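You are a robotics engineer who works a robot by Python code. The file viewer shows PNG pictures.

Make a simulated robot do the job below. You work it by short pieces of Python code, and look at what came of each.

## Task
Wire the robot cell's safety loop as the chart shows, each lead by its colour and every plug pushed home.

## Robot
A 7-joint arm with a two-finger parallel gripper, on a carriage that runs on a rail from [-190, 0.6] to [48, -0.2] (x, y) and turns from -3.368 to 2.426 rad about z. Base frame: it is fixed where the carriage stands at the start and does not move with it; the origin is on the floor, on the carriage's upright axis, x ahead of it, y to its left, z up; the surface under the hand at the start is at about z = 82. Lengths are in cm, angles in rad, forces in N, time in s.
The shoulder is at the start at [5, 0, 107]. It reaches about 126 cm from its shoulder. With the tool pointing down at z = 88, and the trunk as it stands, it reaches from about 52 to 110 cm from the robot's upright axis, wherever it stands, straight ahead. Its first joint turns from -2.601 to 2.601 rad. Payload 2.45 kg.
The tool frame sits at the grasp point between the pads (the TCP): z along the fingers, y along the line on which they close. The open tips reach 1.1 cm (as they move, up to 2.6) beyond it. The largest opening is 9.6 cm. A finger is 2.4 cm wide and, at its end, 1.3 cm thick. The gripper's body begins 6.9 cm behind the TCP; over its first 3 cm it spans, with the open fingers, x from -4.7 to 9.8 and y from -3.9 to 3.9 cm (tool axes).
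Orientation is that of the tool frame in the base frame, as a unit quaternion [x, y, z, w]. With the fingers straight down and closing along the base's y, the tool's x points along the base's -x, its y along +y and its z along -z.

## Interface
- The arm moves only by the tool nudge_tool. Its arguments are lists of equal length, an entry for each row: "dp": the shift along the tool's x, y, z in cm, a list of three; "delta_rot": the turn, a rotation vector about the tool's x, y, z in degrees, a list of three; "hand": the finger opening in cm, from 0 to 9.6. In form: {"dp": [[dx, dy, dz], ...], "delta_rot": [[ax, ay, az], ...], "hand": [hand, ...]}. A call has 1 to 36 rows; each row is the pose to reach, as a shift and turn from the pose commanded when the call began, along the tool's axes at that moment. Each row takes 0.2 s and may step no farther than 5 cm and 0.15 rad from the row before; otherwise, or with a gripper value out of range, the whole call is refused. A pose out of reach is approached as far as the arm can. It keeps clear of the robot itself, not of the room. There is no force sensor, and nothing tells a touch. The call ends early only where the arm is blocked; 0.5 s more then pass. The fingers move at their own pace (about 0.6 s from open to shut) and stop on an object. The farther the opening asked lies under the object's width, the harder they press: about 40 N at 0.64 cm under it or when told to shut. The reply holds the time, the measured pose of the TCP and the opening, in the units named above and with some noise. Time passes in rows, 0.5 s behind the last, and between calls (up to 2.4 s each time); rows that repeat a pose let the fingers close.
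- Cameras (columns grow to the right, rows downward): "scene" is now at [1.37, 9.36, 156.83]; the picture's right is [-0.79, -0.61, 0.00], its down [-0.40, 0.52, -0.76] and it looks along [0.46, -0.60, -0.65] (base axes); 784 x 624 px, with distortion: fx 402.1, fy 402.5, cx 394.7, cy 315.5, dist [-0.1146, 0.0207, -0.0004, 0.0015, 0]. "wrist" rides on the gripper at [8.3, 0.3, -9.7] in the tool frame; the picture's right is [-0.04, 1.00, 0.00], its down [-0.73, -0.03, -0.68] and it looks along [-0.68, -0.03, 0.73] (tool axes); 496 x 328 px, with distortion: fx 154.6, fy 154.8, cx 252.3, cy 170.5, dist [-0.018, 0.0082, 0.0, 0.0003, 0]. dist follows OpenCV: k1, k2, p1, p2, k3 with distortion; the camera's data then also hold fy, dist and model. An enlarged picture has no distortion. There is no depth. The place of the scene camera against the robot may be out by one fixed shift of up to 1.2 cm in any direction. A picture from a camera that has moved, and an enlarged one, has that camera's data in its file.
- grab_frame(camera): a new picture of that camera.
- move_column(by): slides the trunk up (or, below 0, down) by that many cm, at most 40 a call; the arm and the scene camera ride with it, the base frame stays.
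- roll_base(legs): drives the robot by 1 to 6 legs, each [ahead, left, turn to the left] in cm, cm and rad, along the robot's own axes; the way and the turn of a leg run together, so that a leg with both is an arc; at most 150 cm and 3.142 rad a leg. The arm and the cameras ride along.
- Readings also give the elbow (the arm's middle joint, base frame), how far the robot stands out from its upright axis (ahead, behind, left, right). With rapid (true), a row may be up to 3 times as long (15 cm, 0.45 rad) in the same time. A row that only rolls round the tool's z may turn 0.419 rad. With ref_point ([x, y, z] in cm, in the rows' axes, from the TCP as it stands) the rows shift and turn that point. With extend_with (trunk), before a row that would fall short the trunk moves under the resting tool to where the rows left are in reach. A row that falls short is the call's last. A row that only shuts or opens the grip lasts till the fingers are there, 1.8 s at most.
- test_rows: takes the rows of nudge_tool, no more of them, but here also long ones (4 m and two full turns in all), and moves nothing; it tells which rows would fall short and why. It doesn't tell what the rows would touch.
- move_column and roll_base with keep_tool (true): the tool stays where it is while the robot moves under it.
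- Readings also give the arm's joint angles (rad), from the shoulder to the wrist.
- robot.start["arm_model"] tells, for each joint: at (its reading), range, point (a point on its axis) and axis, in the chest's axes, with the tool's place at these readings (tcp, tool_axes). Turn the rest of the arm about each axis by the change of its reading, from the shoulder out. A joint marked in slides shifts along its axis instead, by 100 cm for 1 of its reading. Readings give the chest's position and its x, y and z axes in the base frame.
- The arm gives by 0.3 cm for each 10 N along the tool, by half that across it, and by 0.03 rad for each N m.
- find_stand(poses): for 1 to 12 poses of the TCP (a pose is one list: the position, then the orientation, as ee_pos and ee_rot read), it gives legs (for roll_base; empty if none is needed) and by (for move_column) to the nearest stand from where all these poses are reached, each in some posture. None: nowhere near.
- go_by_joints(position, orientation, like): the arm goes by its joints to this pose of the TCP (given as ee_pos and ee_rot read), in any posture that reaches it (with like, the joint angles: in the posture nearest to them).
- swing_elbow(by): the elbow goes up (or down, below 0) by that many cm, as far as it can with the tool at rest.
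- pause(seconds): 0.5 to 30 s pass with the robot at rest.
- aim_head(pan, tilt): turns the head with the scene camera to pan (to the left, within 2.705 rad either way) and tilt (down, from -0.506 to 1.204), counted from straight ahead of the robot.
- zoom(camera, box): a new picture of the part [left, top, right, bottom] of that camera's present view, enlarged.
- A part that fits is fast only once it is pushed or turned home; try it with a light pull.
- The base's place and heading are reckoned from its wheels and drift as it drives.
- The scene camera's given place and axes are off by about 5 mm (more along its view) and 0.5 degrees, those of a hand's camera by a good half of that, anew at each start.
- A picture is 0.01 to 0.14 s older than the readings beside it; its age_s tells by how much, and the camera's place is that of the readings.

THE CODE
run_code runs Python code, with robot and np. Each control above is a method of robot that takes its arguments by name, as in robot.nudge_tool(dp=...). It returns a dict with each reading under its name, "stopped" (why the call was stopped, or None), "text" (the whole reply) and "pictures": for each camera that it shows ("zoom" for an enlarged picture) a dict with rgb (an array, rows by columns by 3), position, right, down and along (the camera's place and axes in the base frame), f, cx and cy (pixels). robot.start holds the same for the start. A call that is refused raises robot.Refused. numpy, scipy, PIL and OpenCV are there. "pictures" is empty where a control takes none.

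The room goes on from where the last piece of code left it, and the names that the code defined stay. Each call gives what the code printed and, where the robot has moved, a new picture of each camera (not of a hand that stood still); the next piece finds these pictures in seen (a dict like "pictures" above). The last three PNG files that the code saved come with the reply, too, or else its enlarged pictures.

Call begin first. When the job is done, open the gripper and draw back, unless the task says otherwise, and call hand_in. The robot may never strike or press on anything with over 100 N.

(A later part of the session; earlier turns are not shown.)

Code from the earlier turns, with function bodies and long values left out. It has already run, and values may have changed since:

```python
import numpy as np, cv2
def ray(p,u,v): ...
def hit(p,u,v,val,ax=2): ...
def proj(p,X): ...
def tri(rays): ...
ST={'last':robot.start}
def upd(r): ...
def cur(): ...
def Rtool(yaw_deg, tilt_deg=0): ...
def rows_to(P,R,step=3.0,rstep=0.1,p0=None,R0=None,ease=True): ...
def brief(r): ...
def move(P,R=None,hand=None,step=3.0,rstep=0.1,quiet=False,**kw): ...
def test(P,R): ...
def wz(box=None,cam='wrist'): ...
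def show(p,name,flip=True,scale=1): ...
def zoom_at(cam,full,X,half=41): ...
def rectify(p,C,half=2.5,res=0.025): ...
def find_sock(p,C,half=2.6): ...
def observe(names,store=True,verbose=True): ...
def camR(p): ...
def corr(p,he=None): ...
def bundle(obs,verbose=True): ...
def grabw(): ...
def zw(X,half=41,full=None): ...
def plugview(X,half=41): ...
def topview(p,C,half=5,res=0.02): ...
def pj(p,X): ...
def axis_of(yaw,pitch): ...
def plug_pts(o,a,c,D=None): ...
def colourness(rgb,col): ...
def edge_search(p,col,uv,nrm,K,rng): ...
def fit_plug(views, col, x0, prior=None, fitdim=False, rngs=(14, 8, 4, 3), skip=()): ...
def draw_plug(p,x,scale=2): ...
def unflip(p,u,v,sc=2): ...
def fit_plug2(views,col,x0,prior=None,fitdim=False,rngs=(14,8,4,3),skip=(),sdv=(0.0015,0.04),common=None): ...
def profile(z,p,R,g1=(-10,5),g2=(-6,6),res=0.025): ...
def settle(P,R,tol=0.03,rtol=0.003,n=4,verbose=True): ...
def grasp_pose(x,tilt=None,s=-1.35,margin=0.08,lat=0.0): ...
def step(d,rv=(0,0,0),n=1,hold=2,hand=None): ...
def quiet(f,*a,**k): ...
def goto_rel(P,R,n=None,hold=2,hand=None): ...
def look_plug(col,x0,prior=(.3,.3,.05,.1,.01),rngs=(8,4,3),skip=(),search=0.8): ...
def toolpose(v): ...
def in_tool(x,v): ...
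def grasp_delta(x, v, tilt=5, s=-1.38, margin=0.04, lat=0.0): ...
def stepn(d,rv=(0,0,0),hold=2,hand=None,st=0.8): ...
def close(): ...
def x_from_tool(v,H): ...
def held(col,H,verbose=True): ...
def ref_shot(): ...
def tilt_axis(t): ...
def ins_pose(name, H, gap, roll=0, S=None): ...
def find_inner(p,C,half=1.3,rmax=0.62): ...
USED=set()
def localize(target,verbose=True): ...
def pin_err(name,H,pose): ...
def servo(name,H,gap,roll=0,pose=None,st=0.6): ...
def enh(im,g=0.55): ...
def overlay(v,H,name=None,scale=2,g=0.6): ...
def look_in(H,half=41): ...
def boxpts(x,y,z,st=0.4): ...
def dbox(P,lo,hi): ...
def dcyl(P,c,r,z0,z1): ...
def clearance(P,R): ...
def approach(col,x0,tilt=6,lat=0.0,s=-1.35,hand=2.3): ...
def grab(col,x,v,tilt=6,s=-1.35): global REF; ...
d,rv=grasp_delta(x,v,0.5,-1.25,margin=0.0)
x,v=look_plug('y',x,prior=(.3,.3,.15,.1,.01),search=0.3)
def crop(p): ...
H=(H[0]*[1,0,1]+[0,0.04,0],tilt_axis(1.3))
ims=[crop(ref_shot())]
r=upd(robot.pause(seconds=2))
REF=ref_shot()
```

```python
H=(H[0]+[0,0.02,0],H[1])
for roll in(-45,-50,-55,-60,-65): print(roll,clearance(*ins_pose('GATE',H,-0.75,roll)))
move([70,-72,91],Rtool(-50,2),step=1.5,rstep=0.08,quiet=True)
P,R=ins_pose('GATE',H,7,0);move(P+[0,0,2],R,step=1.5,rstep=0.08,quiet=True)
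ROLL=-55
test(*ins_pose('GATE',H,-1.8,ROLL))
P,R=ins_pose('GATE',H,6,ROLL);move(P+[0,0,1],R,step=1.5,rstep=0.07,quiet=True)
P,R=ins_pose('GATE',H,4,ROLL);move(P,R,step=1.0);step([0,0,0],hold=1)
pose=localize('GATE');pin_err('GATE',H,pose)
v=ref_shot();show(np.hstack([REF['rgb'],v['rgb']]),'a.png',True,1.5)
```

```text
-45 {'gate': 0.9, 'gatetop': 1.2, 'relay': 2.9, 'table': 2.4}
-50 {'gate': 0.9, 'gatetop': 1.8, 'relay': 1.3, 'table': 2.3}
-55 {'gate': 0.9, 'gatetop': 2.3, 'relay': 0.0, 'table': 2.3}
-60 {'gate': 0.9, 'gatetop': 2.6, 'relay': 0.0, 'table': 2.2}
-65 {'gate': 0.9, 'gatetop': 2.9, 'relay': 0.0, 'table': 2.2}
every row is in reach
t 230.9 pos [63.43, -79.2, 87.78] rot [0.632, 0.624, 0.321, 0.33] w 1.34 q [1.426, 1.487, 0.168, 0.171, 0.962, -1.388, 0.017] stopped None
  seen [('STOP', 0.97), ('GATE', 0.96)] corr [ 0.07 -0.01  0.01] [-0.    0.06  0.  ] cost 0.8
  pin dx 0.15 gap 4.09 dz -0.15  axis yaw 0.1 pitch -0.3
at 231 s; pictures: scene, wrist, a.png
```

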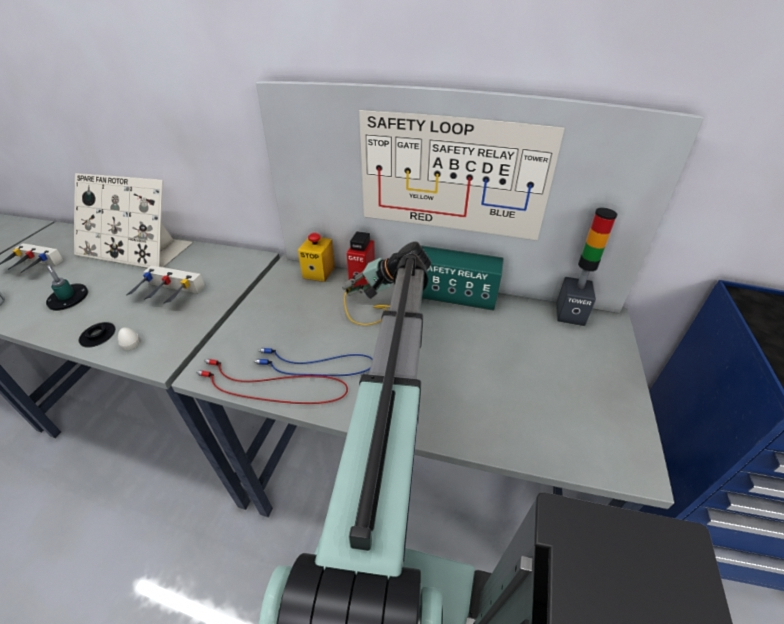

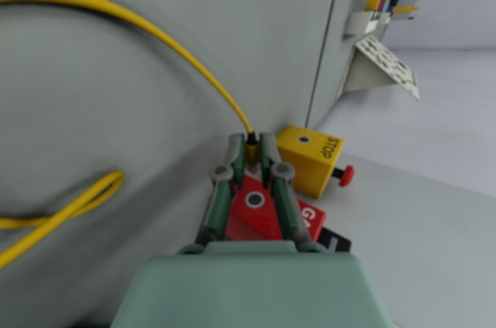

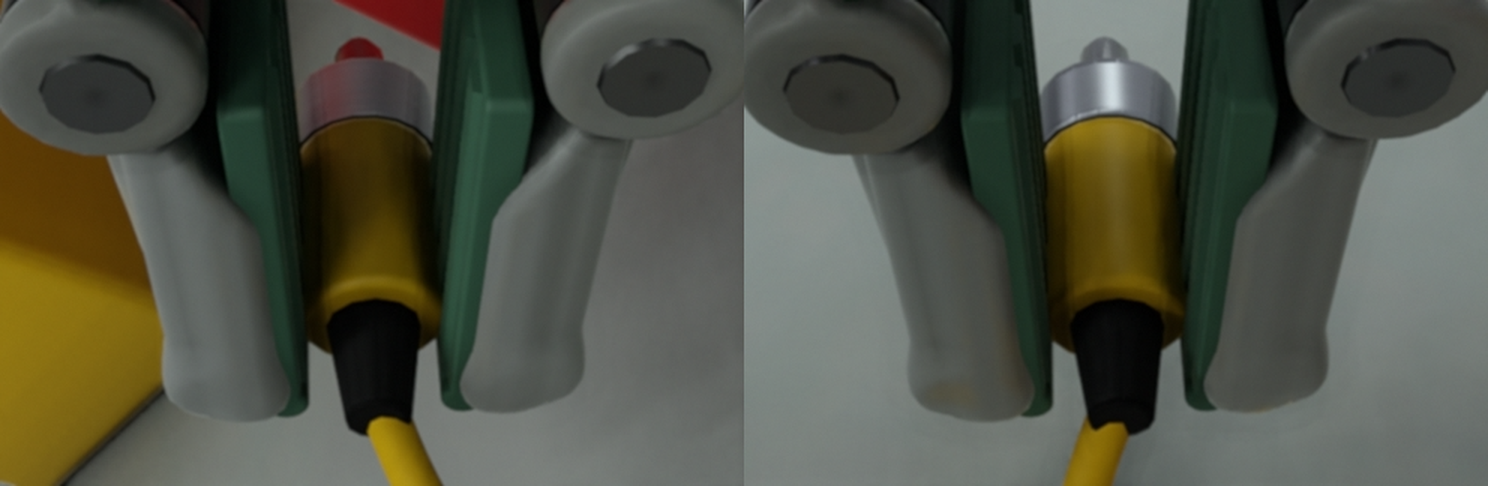

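```python
ROLL=-47;print(clearance(*ins_pose('GATE',H,-0.75,ROLL)))
pose,e=servo('GATE',H,4,ROLL,pose=pose)
pose,e=servo('GATE',H,1.8,ROLL,pose=pose)
pose,e=servo('GATE',H,0.8,ROLL,pose=pose)
a=overlay(look_in(H),H);show(a,'a.png')
S=robot.grab_frame(camera='scene')['pictures']['scene'];z=zoom_at('scene',S,[60,-85,91],65);show(z,'b.png',False)
```

```text
{'gate': 0.9, 'gatetop': 1.4, 'relay': 2.3, 'table': 2.4}
  seen [('STOP', 0.97), ('GATE', 0.97)] corr [ 0.07 -0.02 -0.03] [0.03 0.09 0.  ] cost 1.0
  pin dx -0.00 gap 4.02 dz -0.04  axis yaw 0.1 pitch 0.1
  seen [('STOP', 0.97), ('GATE', 0.94)] corr [ 0.12 -0.03  0.01] [0.01 0.09 0.01] cost 1.9
  pin dx 0.09 gap 1.76 dz 0.04  axis yaw 0.1 pitch 0.1
  seen [('STOP', 0.97), ('GATE', 0.82)] corr [ 0.1  -0.08 -0.02] [0.07 0.1  0.01] cost 2.4
  pin dx -0.12 gap 0.82 dz 0.02  axis yaw 0.1 pitch 0.0
at 235 s; pictures: scene, wrist, a.png, b.png
```

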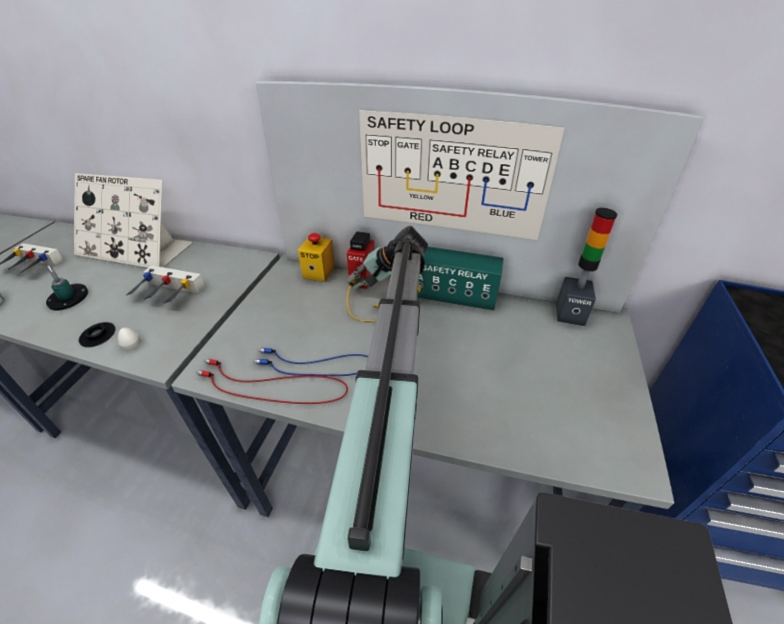

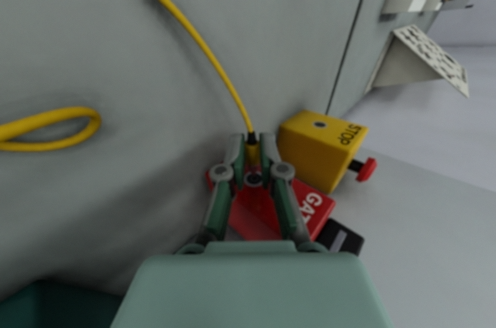

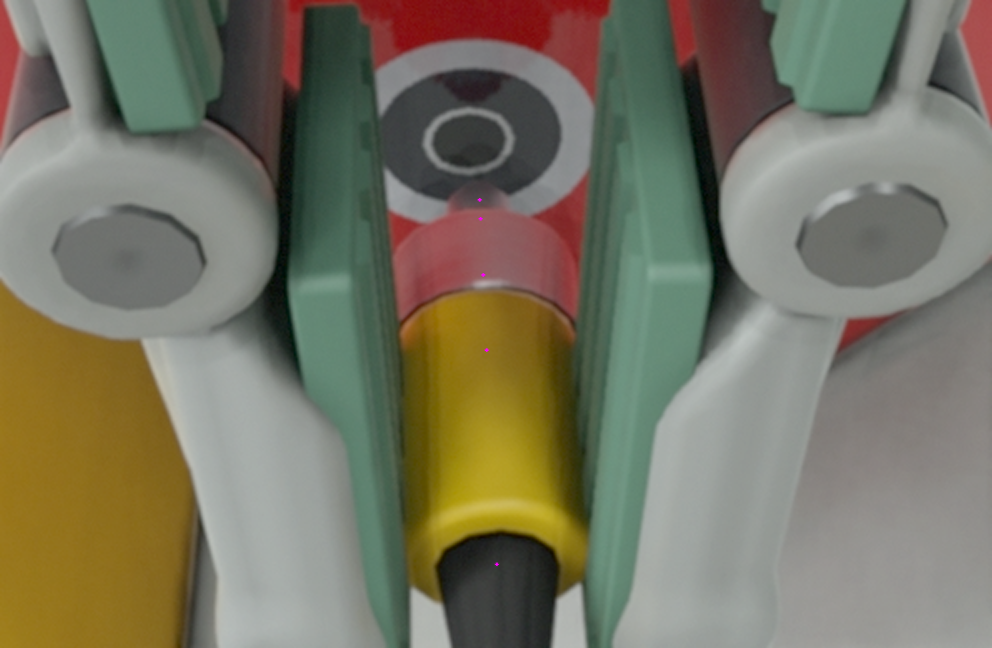

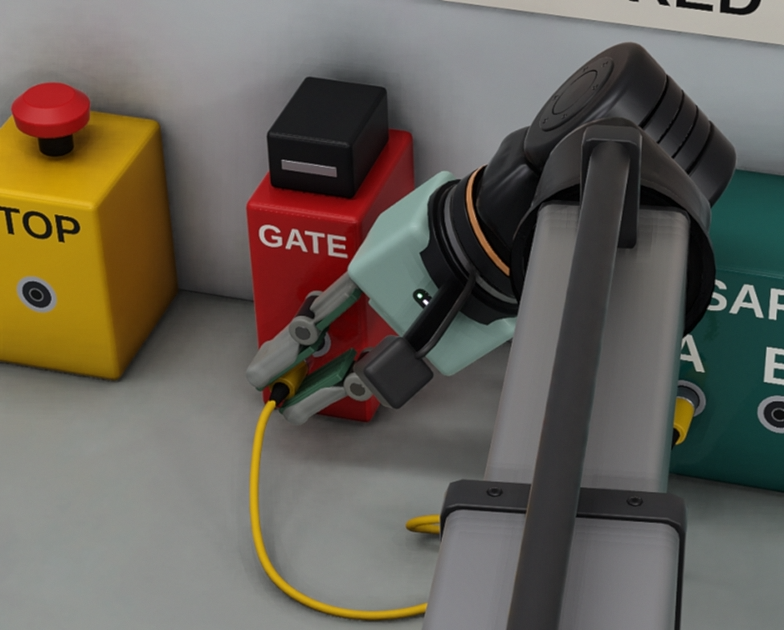

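```python
def trim(name,H,e,gap,gain=0.7):
    stepn([-gain*e[0],gap-e[1],-gain*e[2]],hold=3,st=0.3);pose=localize(name);return pose,pin_err(name,H,pose)
pose,e=trim('GATE',H,e,0.45);a=overlay(look_in(H),H)
pose,e=trim('GATE',H,e,0.25);b=overlay(look_in(H),H)
show(np.hstack([b[:,250:750],a[:,250:750]]),'a.png',True)
```

```text
seen [('STOP', 0.96), ('GATE', 0.81)] corr [ 0.11 -0.14  0.04] [0.07 0.06 0.02] cost 3.9
  pin dx 0.00 gap 0.44 dz -0.00  axis yaw 0.1 pitch 0.1
  seen [('STOP', 0.96), ('GATE', 0.73)] corr [ 0.06 -0.   -0.04] [ 0.04  0.07 -0.03] cost 1.0
  pin dx 0.06 gap 0.33 dz -0.02  axis yaw 0.1 pitch 0.0
at 237 s; pictures: scene, wrist, a.png
```

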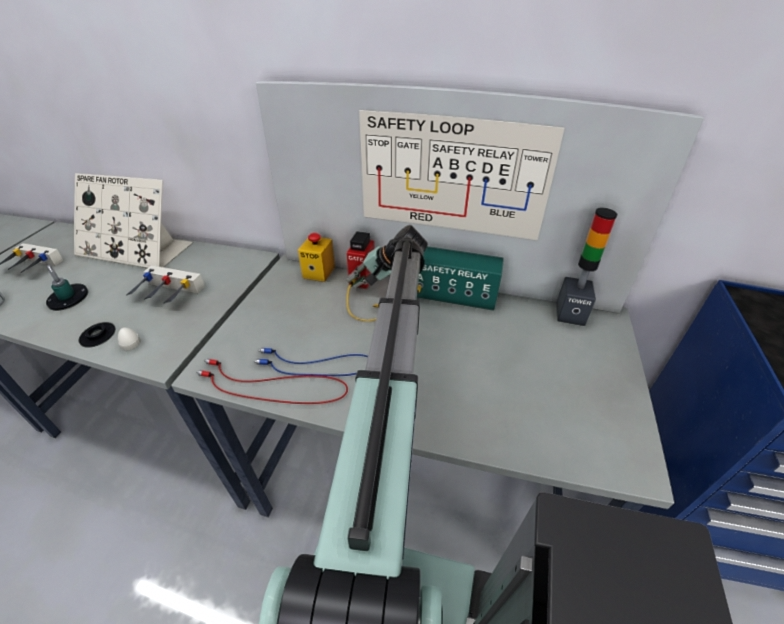

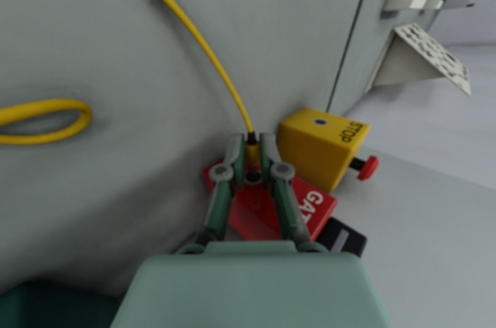

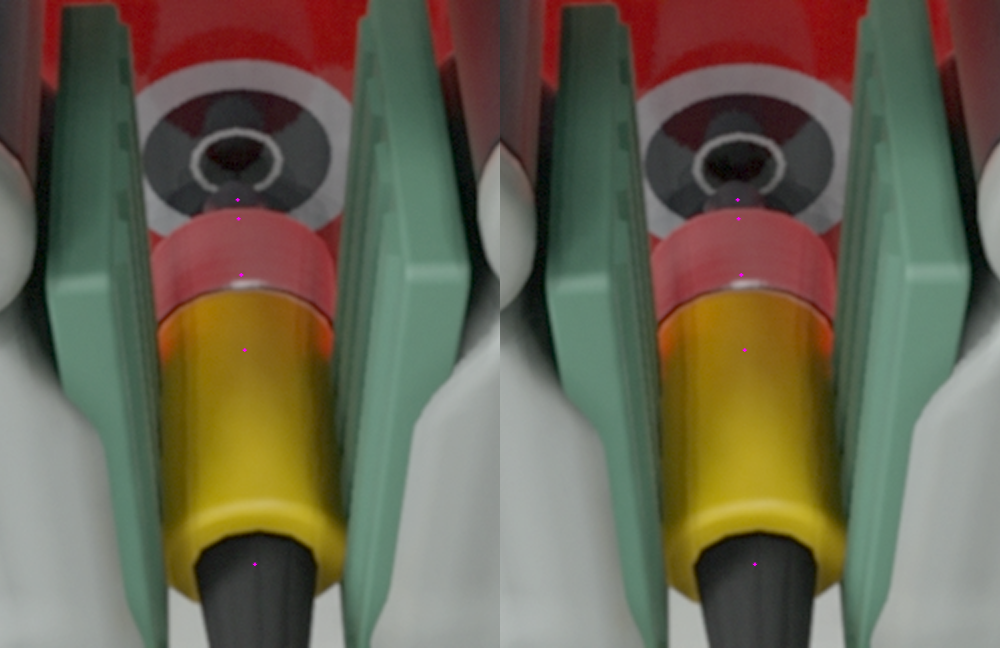

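```python
def push(name,H,cmd,targets,maxlag=1.05,dx=0,dz=0):
    ims=[]
    for t in targets:
        r=stepn([dx,t-cmd,dz],hold=2,st=0.2);dx=dz=0;cmd=t;pose=localize(name,False);print('cmd gap %.2f'%cmd,'w',r['width'],end='');e=pin_err(name,H,pose);ims.append(overlay(look_in(H),H)[:,340:660])
        if e[1]-cmd>maxlag or r['stopped']: print('lag limit');break
    show(np.hstack(ims[::-1]),'a.png',True);return cmd,e
cmd,e=push('GATE',H,0.28,[-0.2,-0.6,-0.95,-1.25,-1.5],dx=-0.03)
```

```text
cmd gap -0.20 w 1.34  pin dx -0.18 gap -0.03 dz 0.11  axis yaw 0.3 pitch -0.1
cmd gap -0.60 w 1.34  pin dx -0.18 gap -0.21 dz 0.11  axis yaw 0.4 pitch -0.4
cmd gap -0.95 w 1.34  pin dx -0.14 gap -0.59 dz 0.07  axis yaw 0.5 pitch -0.4
cmd gap -1.25 w 1.34  pin dx -0.08 gap -0.74 dz 0.06  axis yaw 0.5 pitch -0.6
cmd gap -1.50 w 1.34  pin dx -0.16 gap -0.71 dz 0.08  axis yaw 0.7 pitch -0.7
at 242 s; pictures: scene, wrist, a.png
```

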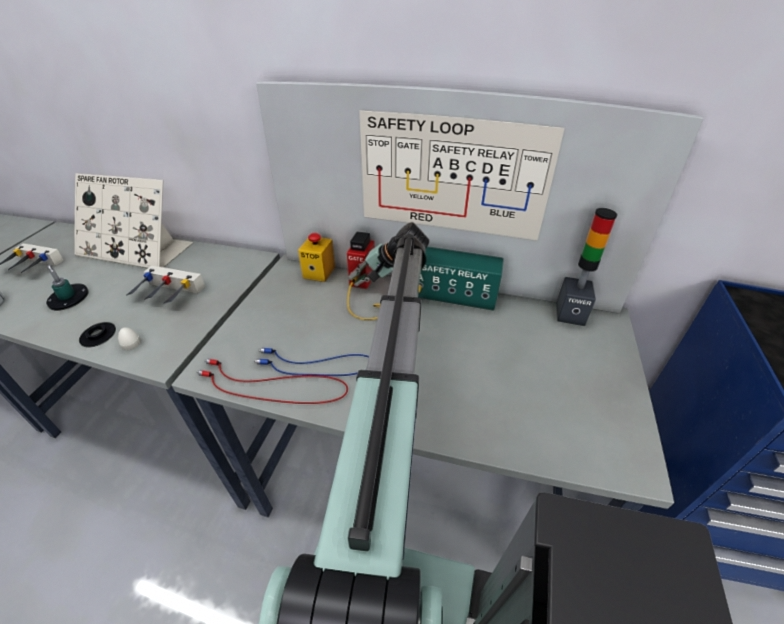

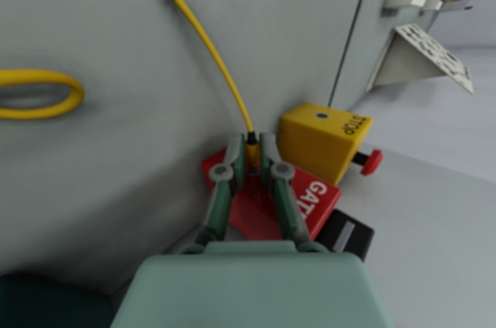

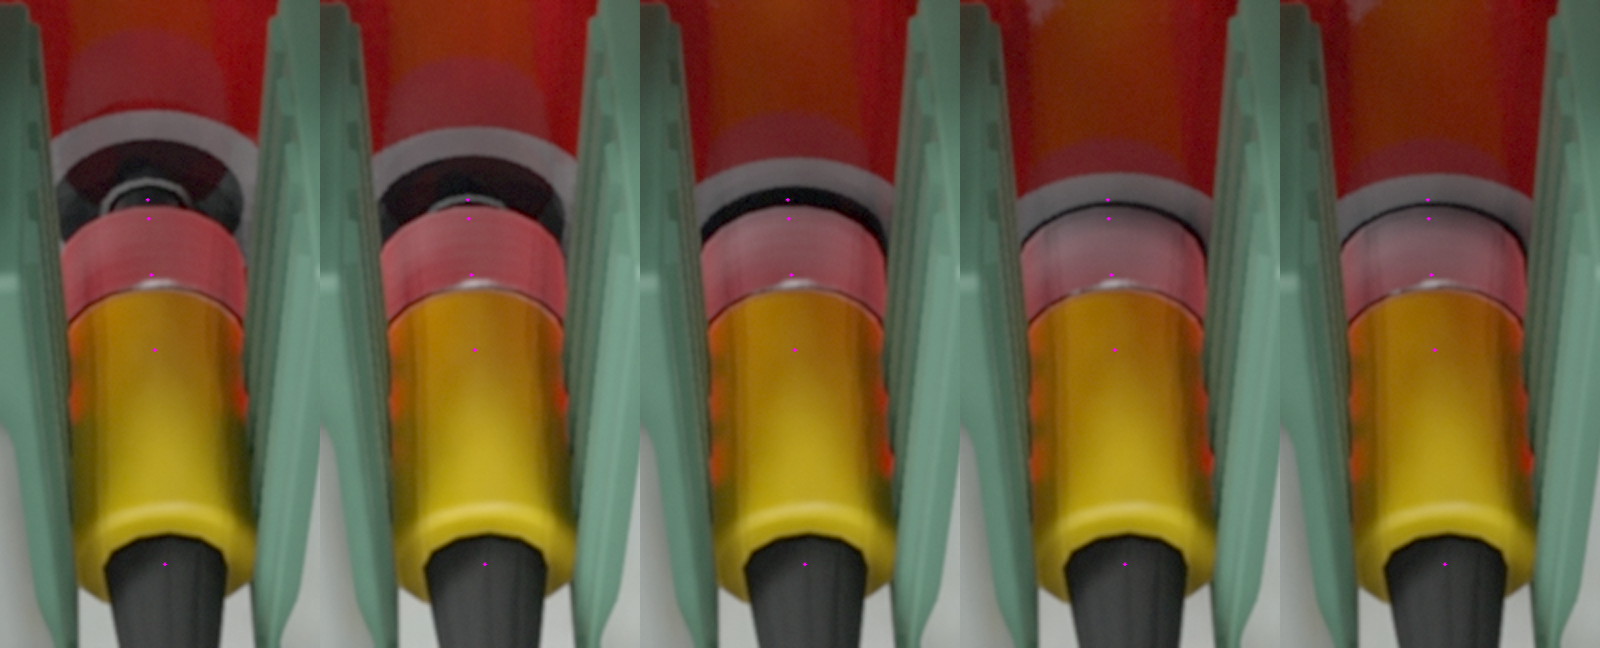

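```python
cmd,e=push('GATE',H,cmd,[-0.75,-0.5,-1.35,-0.78])
def release(name,w=2.2,back=3.5):
    step([0,0,0],hold=3,hand=w);p,R=cur();stepn(R.apply([0,0,-back])+[0,0.3,0],st=0.7);stepn([0,4,1],st=1.2);USED.add(name)
release('GATE')
move([62,-72,97],Rtool(-90,5),quiet=True,step=2)
step([0,0,0],hold=1);show(enh(zw([56,-80,85],110)['rgb'],0.8),'b.png',True,2)
```

```text
cmd gap -0.75 w 1.34  pin dx -0.01 gap -0.75 dz 0.05  axis yaw 0.1 pitch 0.0
cmd gap -0.50 w 1.34  pin dx -0.17 gap -0.70 dz 0.09  axis yaw 0.0 pitch 0.3
cmd gap -1.35 w 1.34  pin dx -0.06 gap -0.73 dz 0.07  axis yaw 0.5 pitch -0.4
cmd gap -0.78 w 1.34  pin dx -0.11 gap -0.71 dz 0.07  axis yaw 0.2 pitch -0.1
at 254 s; pictures: scene, wrist, a.png, b.png
```

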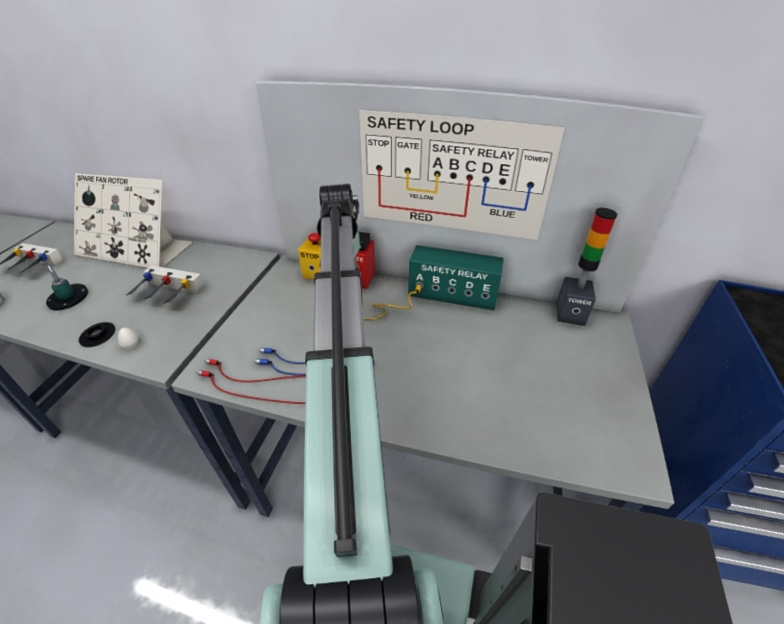

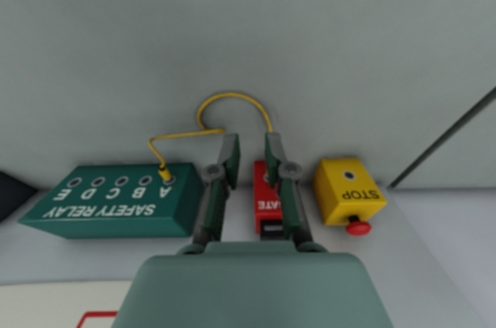

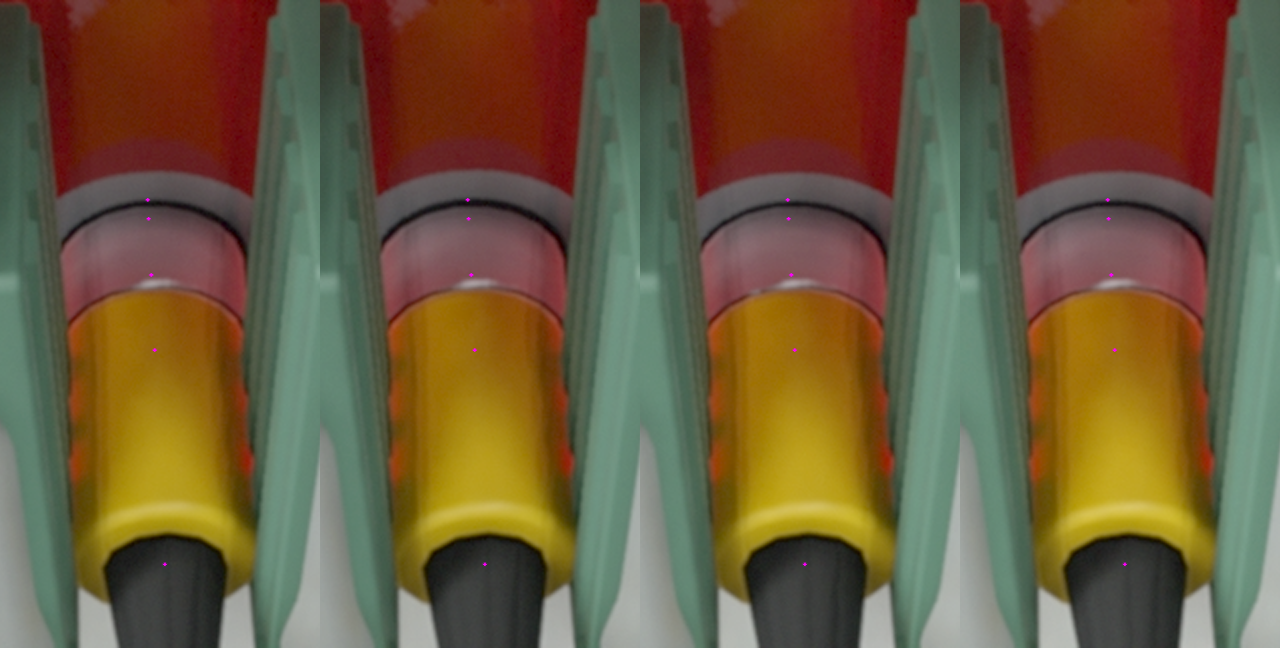

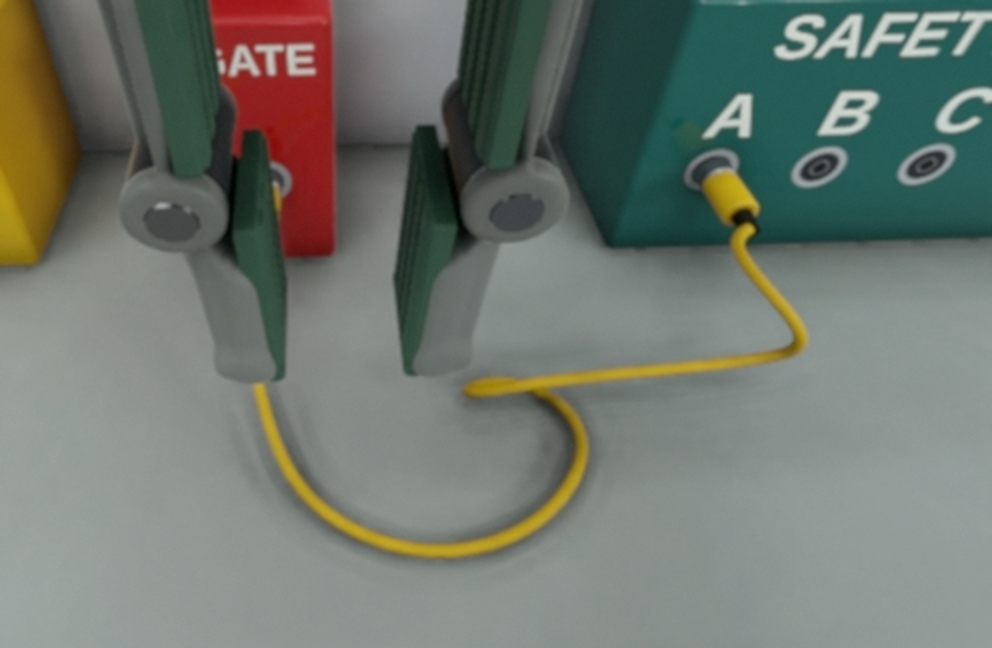

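```python
move([72,-60,97],Rtool(-30,2),quiet=True)
move([82,-52,92],Rtool(0,0),quiet=True);step([0,0,0],hold=1)
v=zw([77.5,-52,83],70);show(topview(v,[77,-52,83.0],7),'a.png',False,1.3)
```

```text
at 259 s; pictures: scene, wrist, a.png
```

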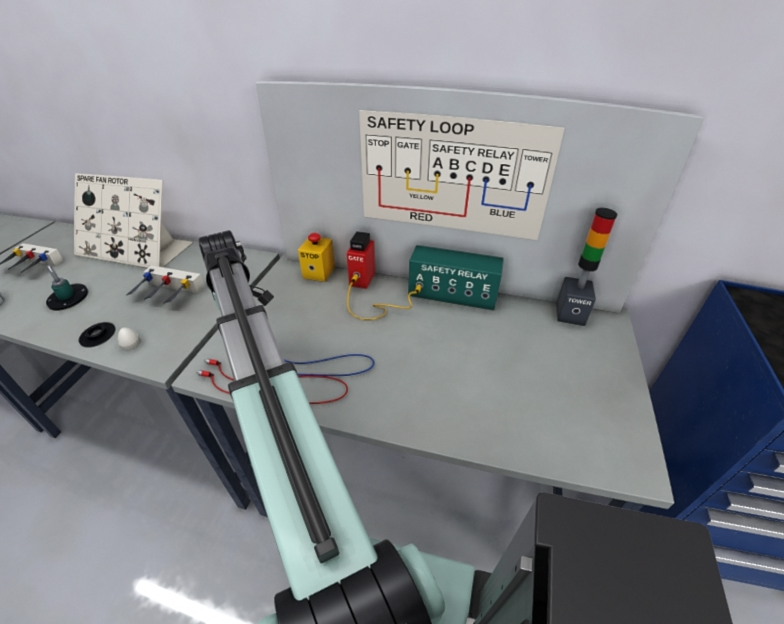

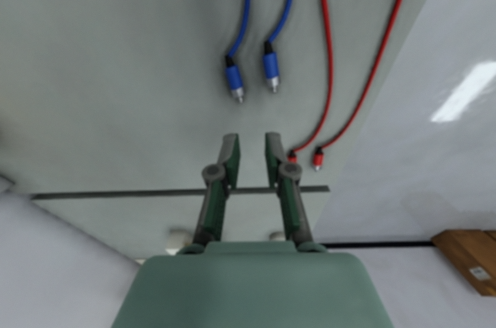

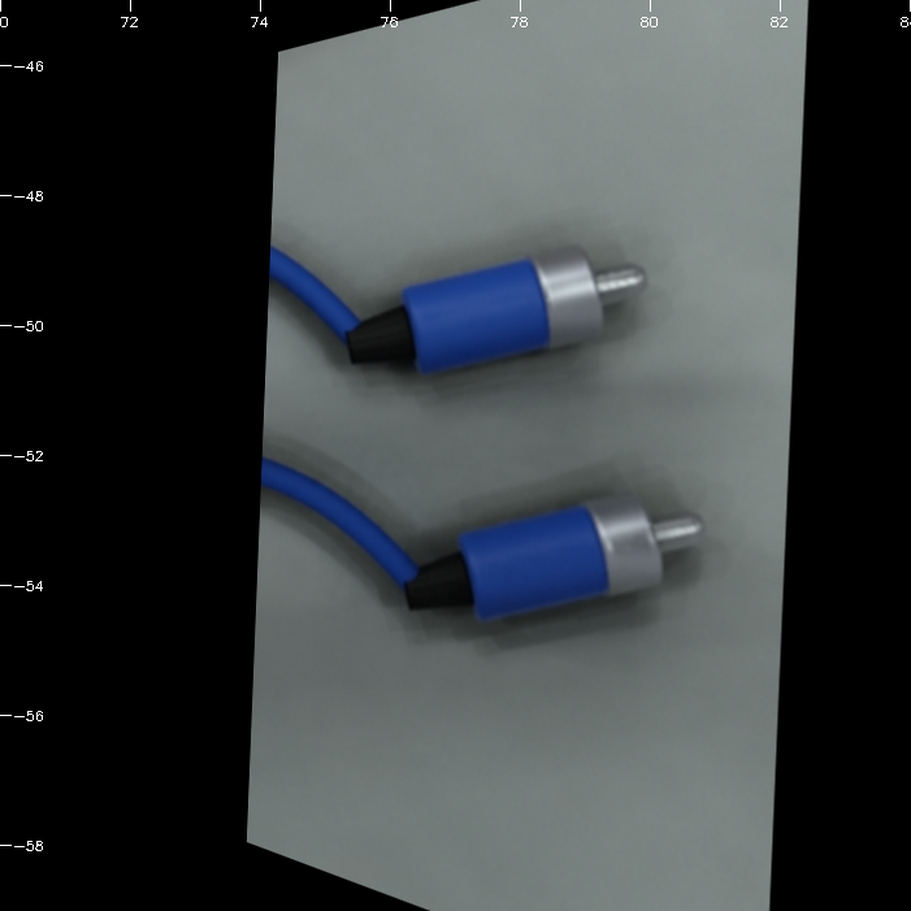

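```python
x,v=approach('b',[79.15,-53.47,82.98,np.radians(12.5),0.0],tilt=0.5,s=-1.25,hand=2.25)
```

```text
fit b [ 79.12 -53.45  83.01] yaw,pitch [12.84  0.66] sd [0.01 0.01 0.04] [0.28 0.62] n 51 rms 0.37 
fit b [ 79.15 -53.34  82.84] yaw,pitch [12.88  0.87] sd [0.02 0.01 0.03] [0.25 0.79] n 52 rms 0.36 
fit b [ 78.98 -53.5   82.86] yaw,pitch [12.87  1.12] sd [0.02 0.01 0.02] [0.21 0.77] n 49 rms 0.30 
(array([-1.27,  0.07,  1.72]), array([-1.  , -0.  , -0.01]))
t 262.2 pos [77.83, -53.72, 84.76] rot [-0.114, 0.994, 0.003, 0.002] w 2.25 q [0.888, 1.56, 0.113, 0.117, 0.009, -1.564, -1.122] stopped None
at 262 s; pictures: scene, wrist, a.png
```

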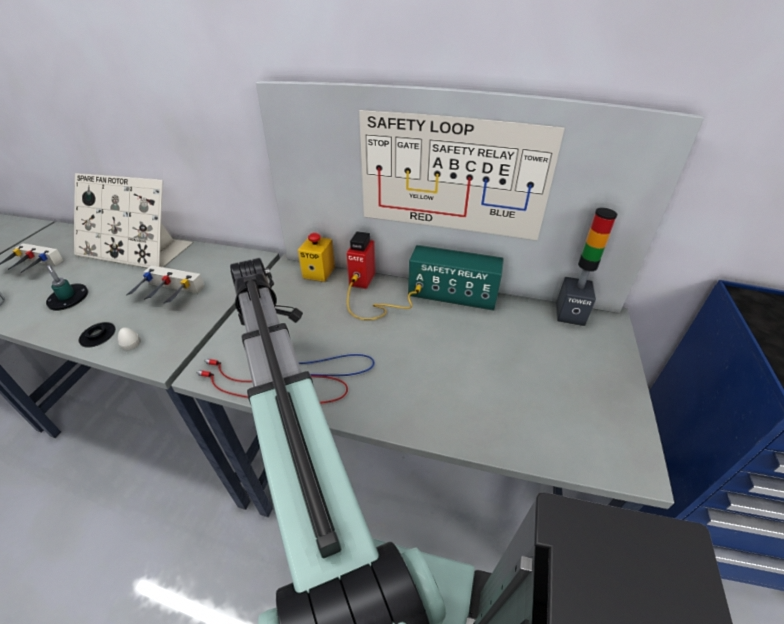

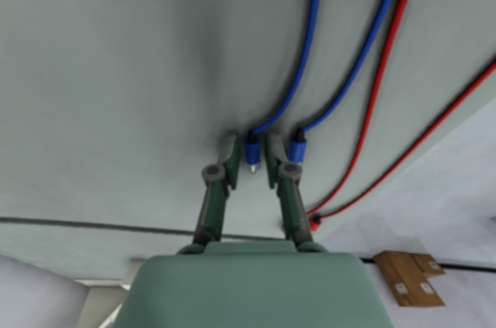

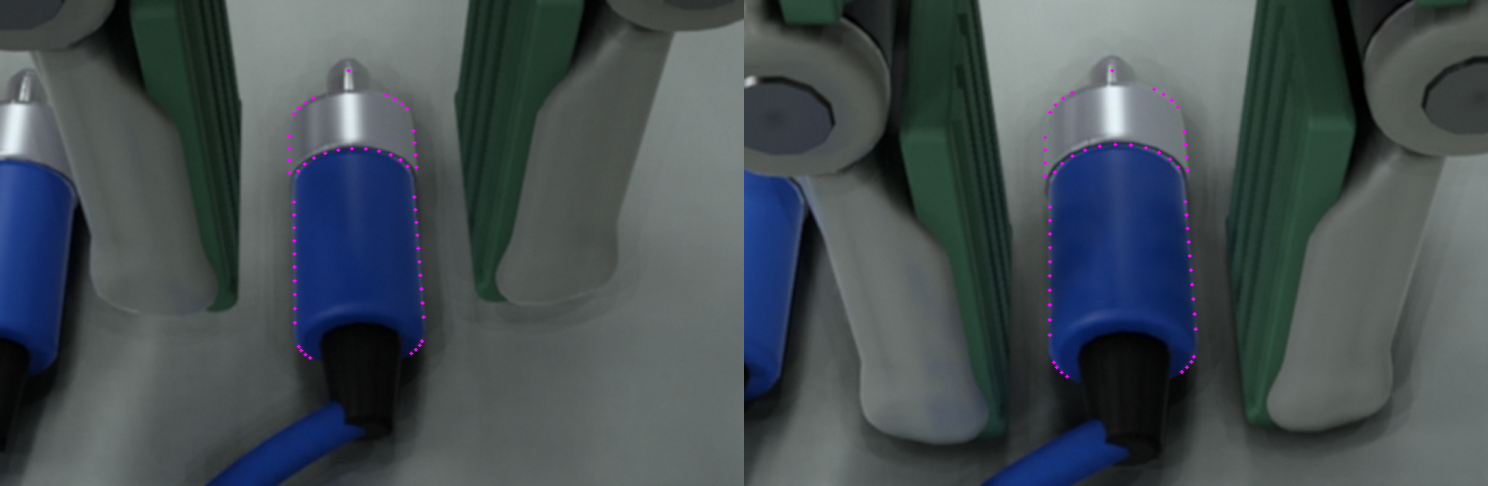

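```python
def grab(col,x,v,extra=0.15):
    global REF
    d,rv=grasp_delta(x,v,0.5,-1.25);print('adjust',d,rv)
    stepn([d[0]*0.7,d[1]*0.7,0],hold=0);stepn([0,0,min(d[2],0)-extra],hold=3)
    x,v=look_plug(col,x,prior=(.3,.3,.15,.1,.008),search=0.3);H=in_tool(x,v);ims=[crop(ref_shot())];print('pre',H)
    for h in(1.7,1.3,0.5): r=step([0,0,0],hold=2,hand=h)
    print('width',r['width']);ims.append(crop(ref_shot()))
    for dz in(0.8,3.2):
        r=stepn([0,0,dz],hold=2,st=0.4);print(r['width'],r['ee_pos']);ims.append(crop(ref_shot()))
    H=(H[0]*[1,0,1]+[0,0.06,0],H[1]*[1,0,1]/np.linalg.norm(H[1]*[1,0,1]));REF=ref_shot()
    show(np.hstack(ims[::-1]),'a.png',True,1.5);show(overlay(REF,H),'b.png');return H
H=grab('b',x,v);print(H)
```

```text
adjust [-0.01  0.09 -0.03] [-0.22 -0.3  -0.24]
fit b [ 79.05 -53.36  83.  ] yaw,pitch [12.95  1.11] sd [0.02 0.01 0.02] [0.21 0.42] n 49 rms 0.31 
pre (array([-1.28, -0.03,  1.7 ]), array([-1.  , -0.  , -0.01]))
width 1.37
1.37 [77.92, -53.66, 85.13]
1.37 [77.83, -53.66, 88.43]
(array([-1.28,  0.06,  1.7 ]), array([-1.  , -0.  , -0.01]))
at 271 s; pictures: scene, wrist, a.png, b.png
```

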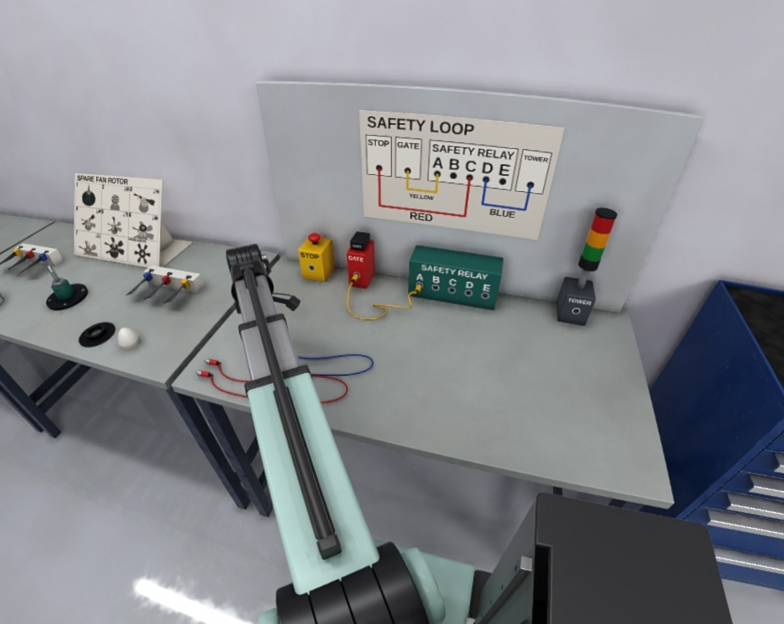

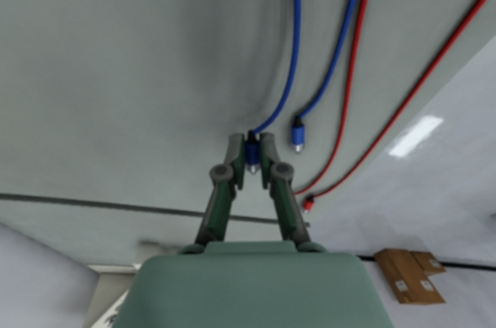

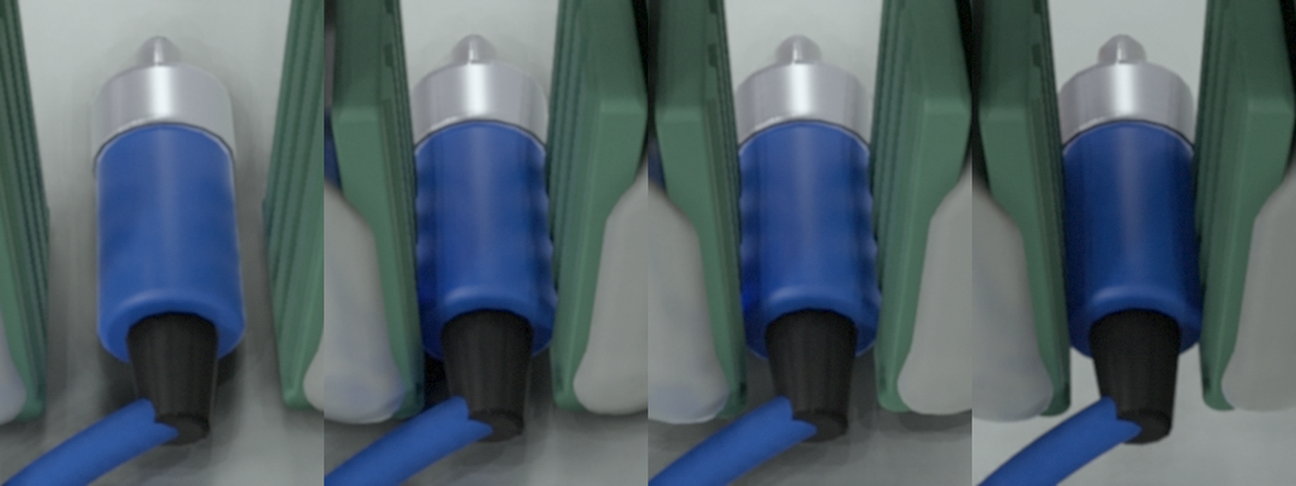

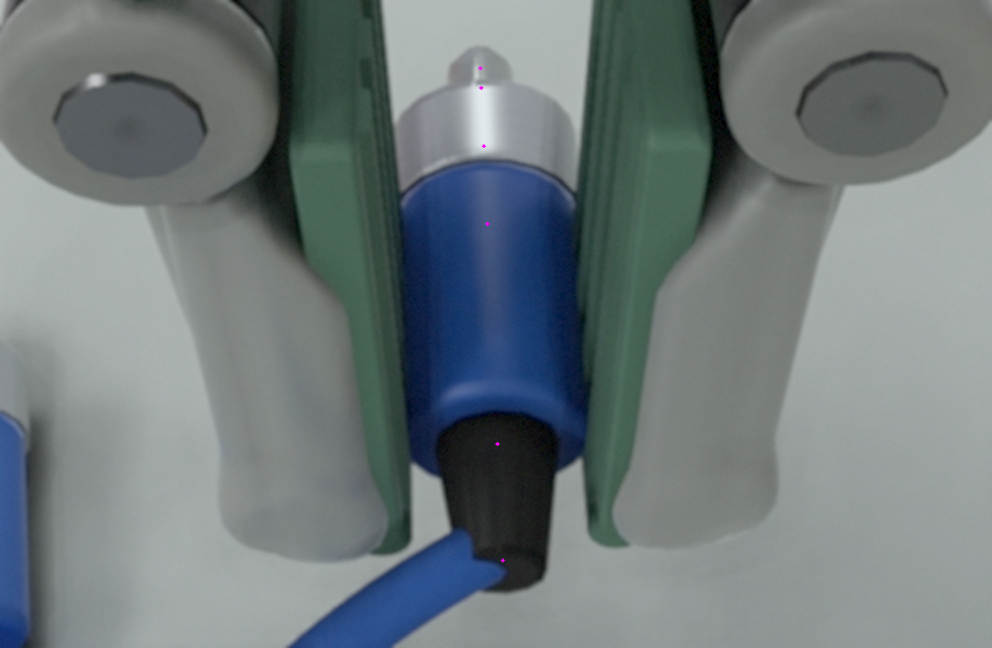

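```python
for roll in(40,45,50,55,-45): print(roll,clearance(*ins_pose('TOWER',H,-0.75,roll)))
move([65,-58,94],Rtool(-25,0),step=1.5,rstep=0.08,quiet=True)
move([42,-61,95],Rtool(-80,0),step=1.8,rstep=0.08,quiet=True)
move([15,-64,93],Rtool(-90,0),step=1.8,rstep=0.08)
S=robot.grab_frame(camera='scene')['pictures']['scene'];z=zoom_at('scene',S,[55,-60,83],150);show(z,'b.png',False)
```

```text
40 {'towerbox': 0.7, 'lamp': 0.9, 'stem': 2.2, 'table': 2.6}
45 {'towerbox': 0.7, 'lamp': 1.7, 'table': 2.5}
50 {'towerbox': 0.7, 'lamp': 2.5, 'table': 2.4}
55 {'relay': 1.8, 'towerbox': 0.7, 'table': 2.4}
-45 {'towerbox': 0.7, 'lamp': 1.8, 'table': 2.4}
t 279.9 pos [14.89, -64.27, 93.17] rot [0.705, 0.709, 0.003, 0.002] w 1.37 q [1.864, 1.686, 0.106, 0.11, 0.003, -1.689, -0.3] stopped None
at 280 s; pictures: scene, wrist, b.png
```

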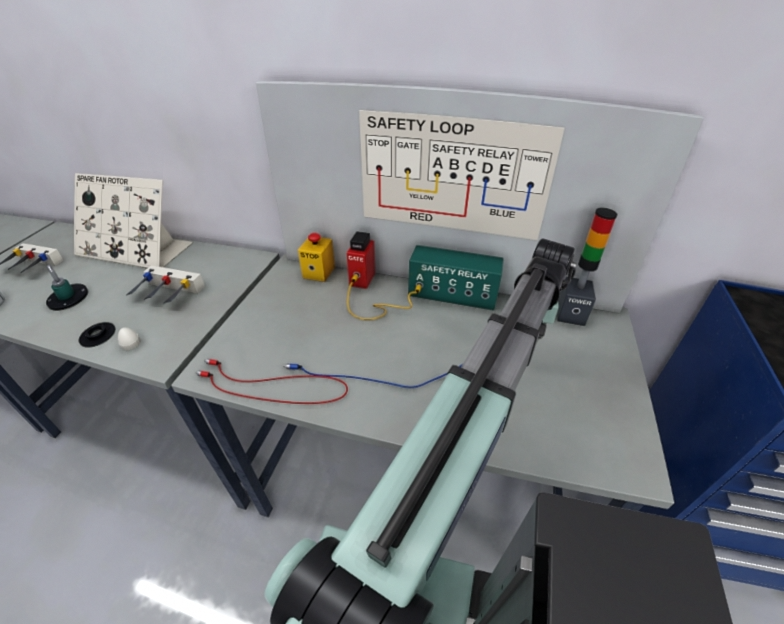

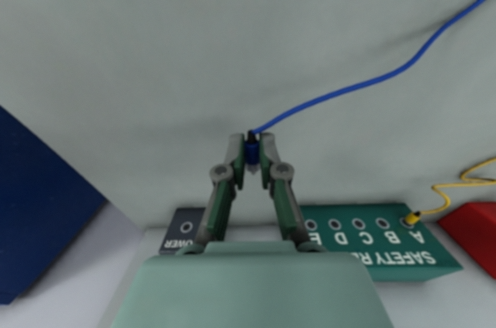

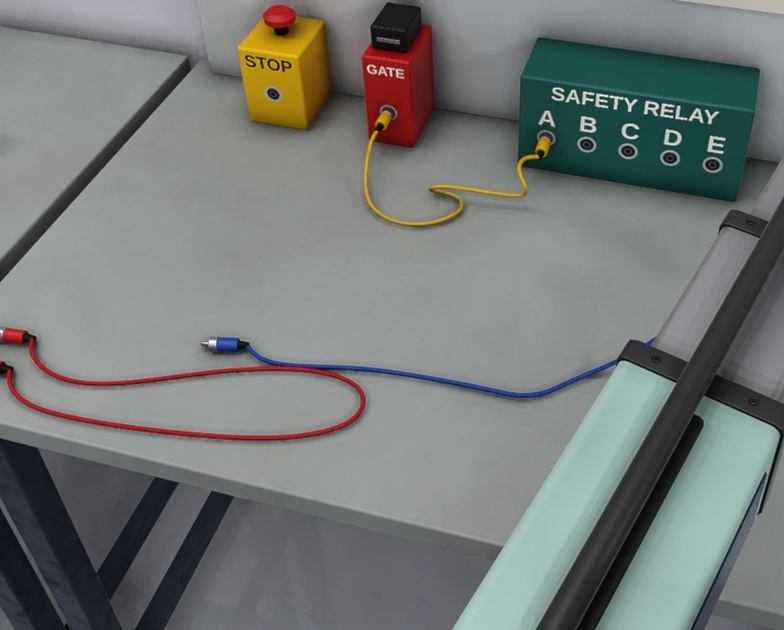

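```python
ROLL=49
P,R=ins_pose('TOWER',H,10,0);move(P+[0,0,2],R,step=1.5,rstep=0.08,quiet=True)
P,R=ins_pose('TOWER',H,7,ROLL);move(P+[0,0,1],R,step=1.5,rstep=0.07,quiet=True)
P,R=ins_pose('TOWER',H,4,ROLL);move(P,R,step=1.0);step([0,0,0],hold=1)
test(*ins_pose('TOWER',H,-1.8,ROLL))
pose=localize('TOWER');pin_err('TOWER',H,pose)
v=ref_shot();show(np.hstack([REF['rgb'],v['rgb']]),'a.png',True,1.5)
pose,e=servo('TOWER',H,2.0,ROLL,pose=pose)
pose,e=trim('TOWER',H,e,0.9)
show(overlay(look_in(H),H),'b.png')
S=robot.grab_frame(camera='scene')['pictures']['scene'];z=zoom_at('scene',S,[8,-85,92],65);show(z,'c.png',False)
```

```text
t 287.8 pos [2.02, -79.12, 88.05] rot [0.646, 0.641, -0.29, -0.297] w 1.37 q [1.768, 1.513, 0.175, 0.176, -0.853, -1.395, -0.086] stopped None
every row is in reach
  seen [('TOWER', 0.97)] corr [-0.18 -0.09  0.02] [ 0.08 -0.15  0.03] cost 5.5
  pin dx -0.01 gap 4.12 dz -0.02  axis yaw -0.2 pitch 0.3
  seen [('TOWER', 0.89)] corr [-0.08 -0.01  0.  ] [ 0.01 -0.07  0.01] cost 0.9
  pin dx -0.06 gap 1.92 dz -0.04  axis yaw -0.1 pitch 0.2
  seen [('TOWER', 0.85)] corr [-0.06 -0.02  0.  ] [ 0.01 -0.05  0.  ] cost 0.5
  pin dx 0.03 gap 0.97 dz -0.02  axis yaw -0.1 pitch 0.2
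at 293 s; pictures: scene, wrist, a.png, b.png, c.png
```

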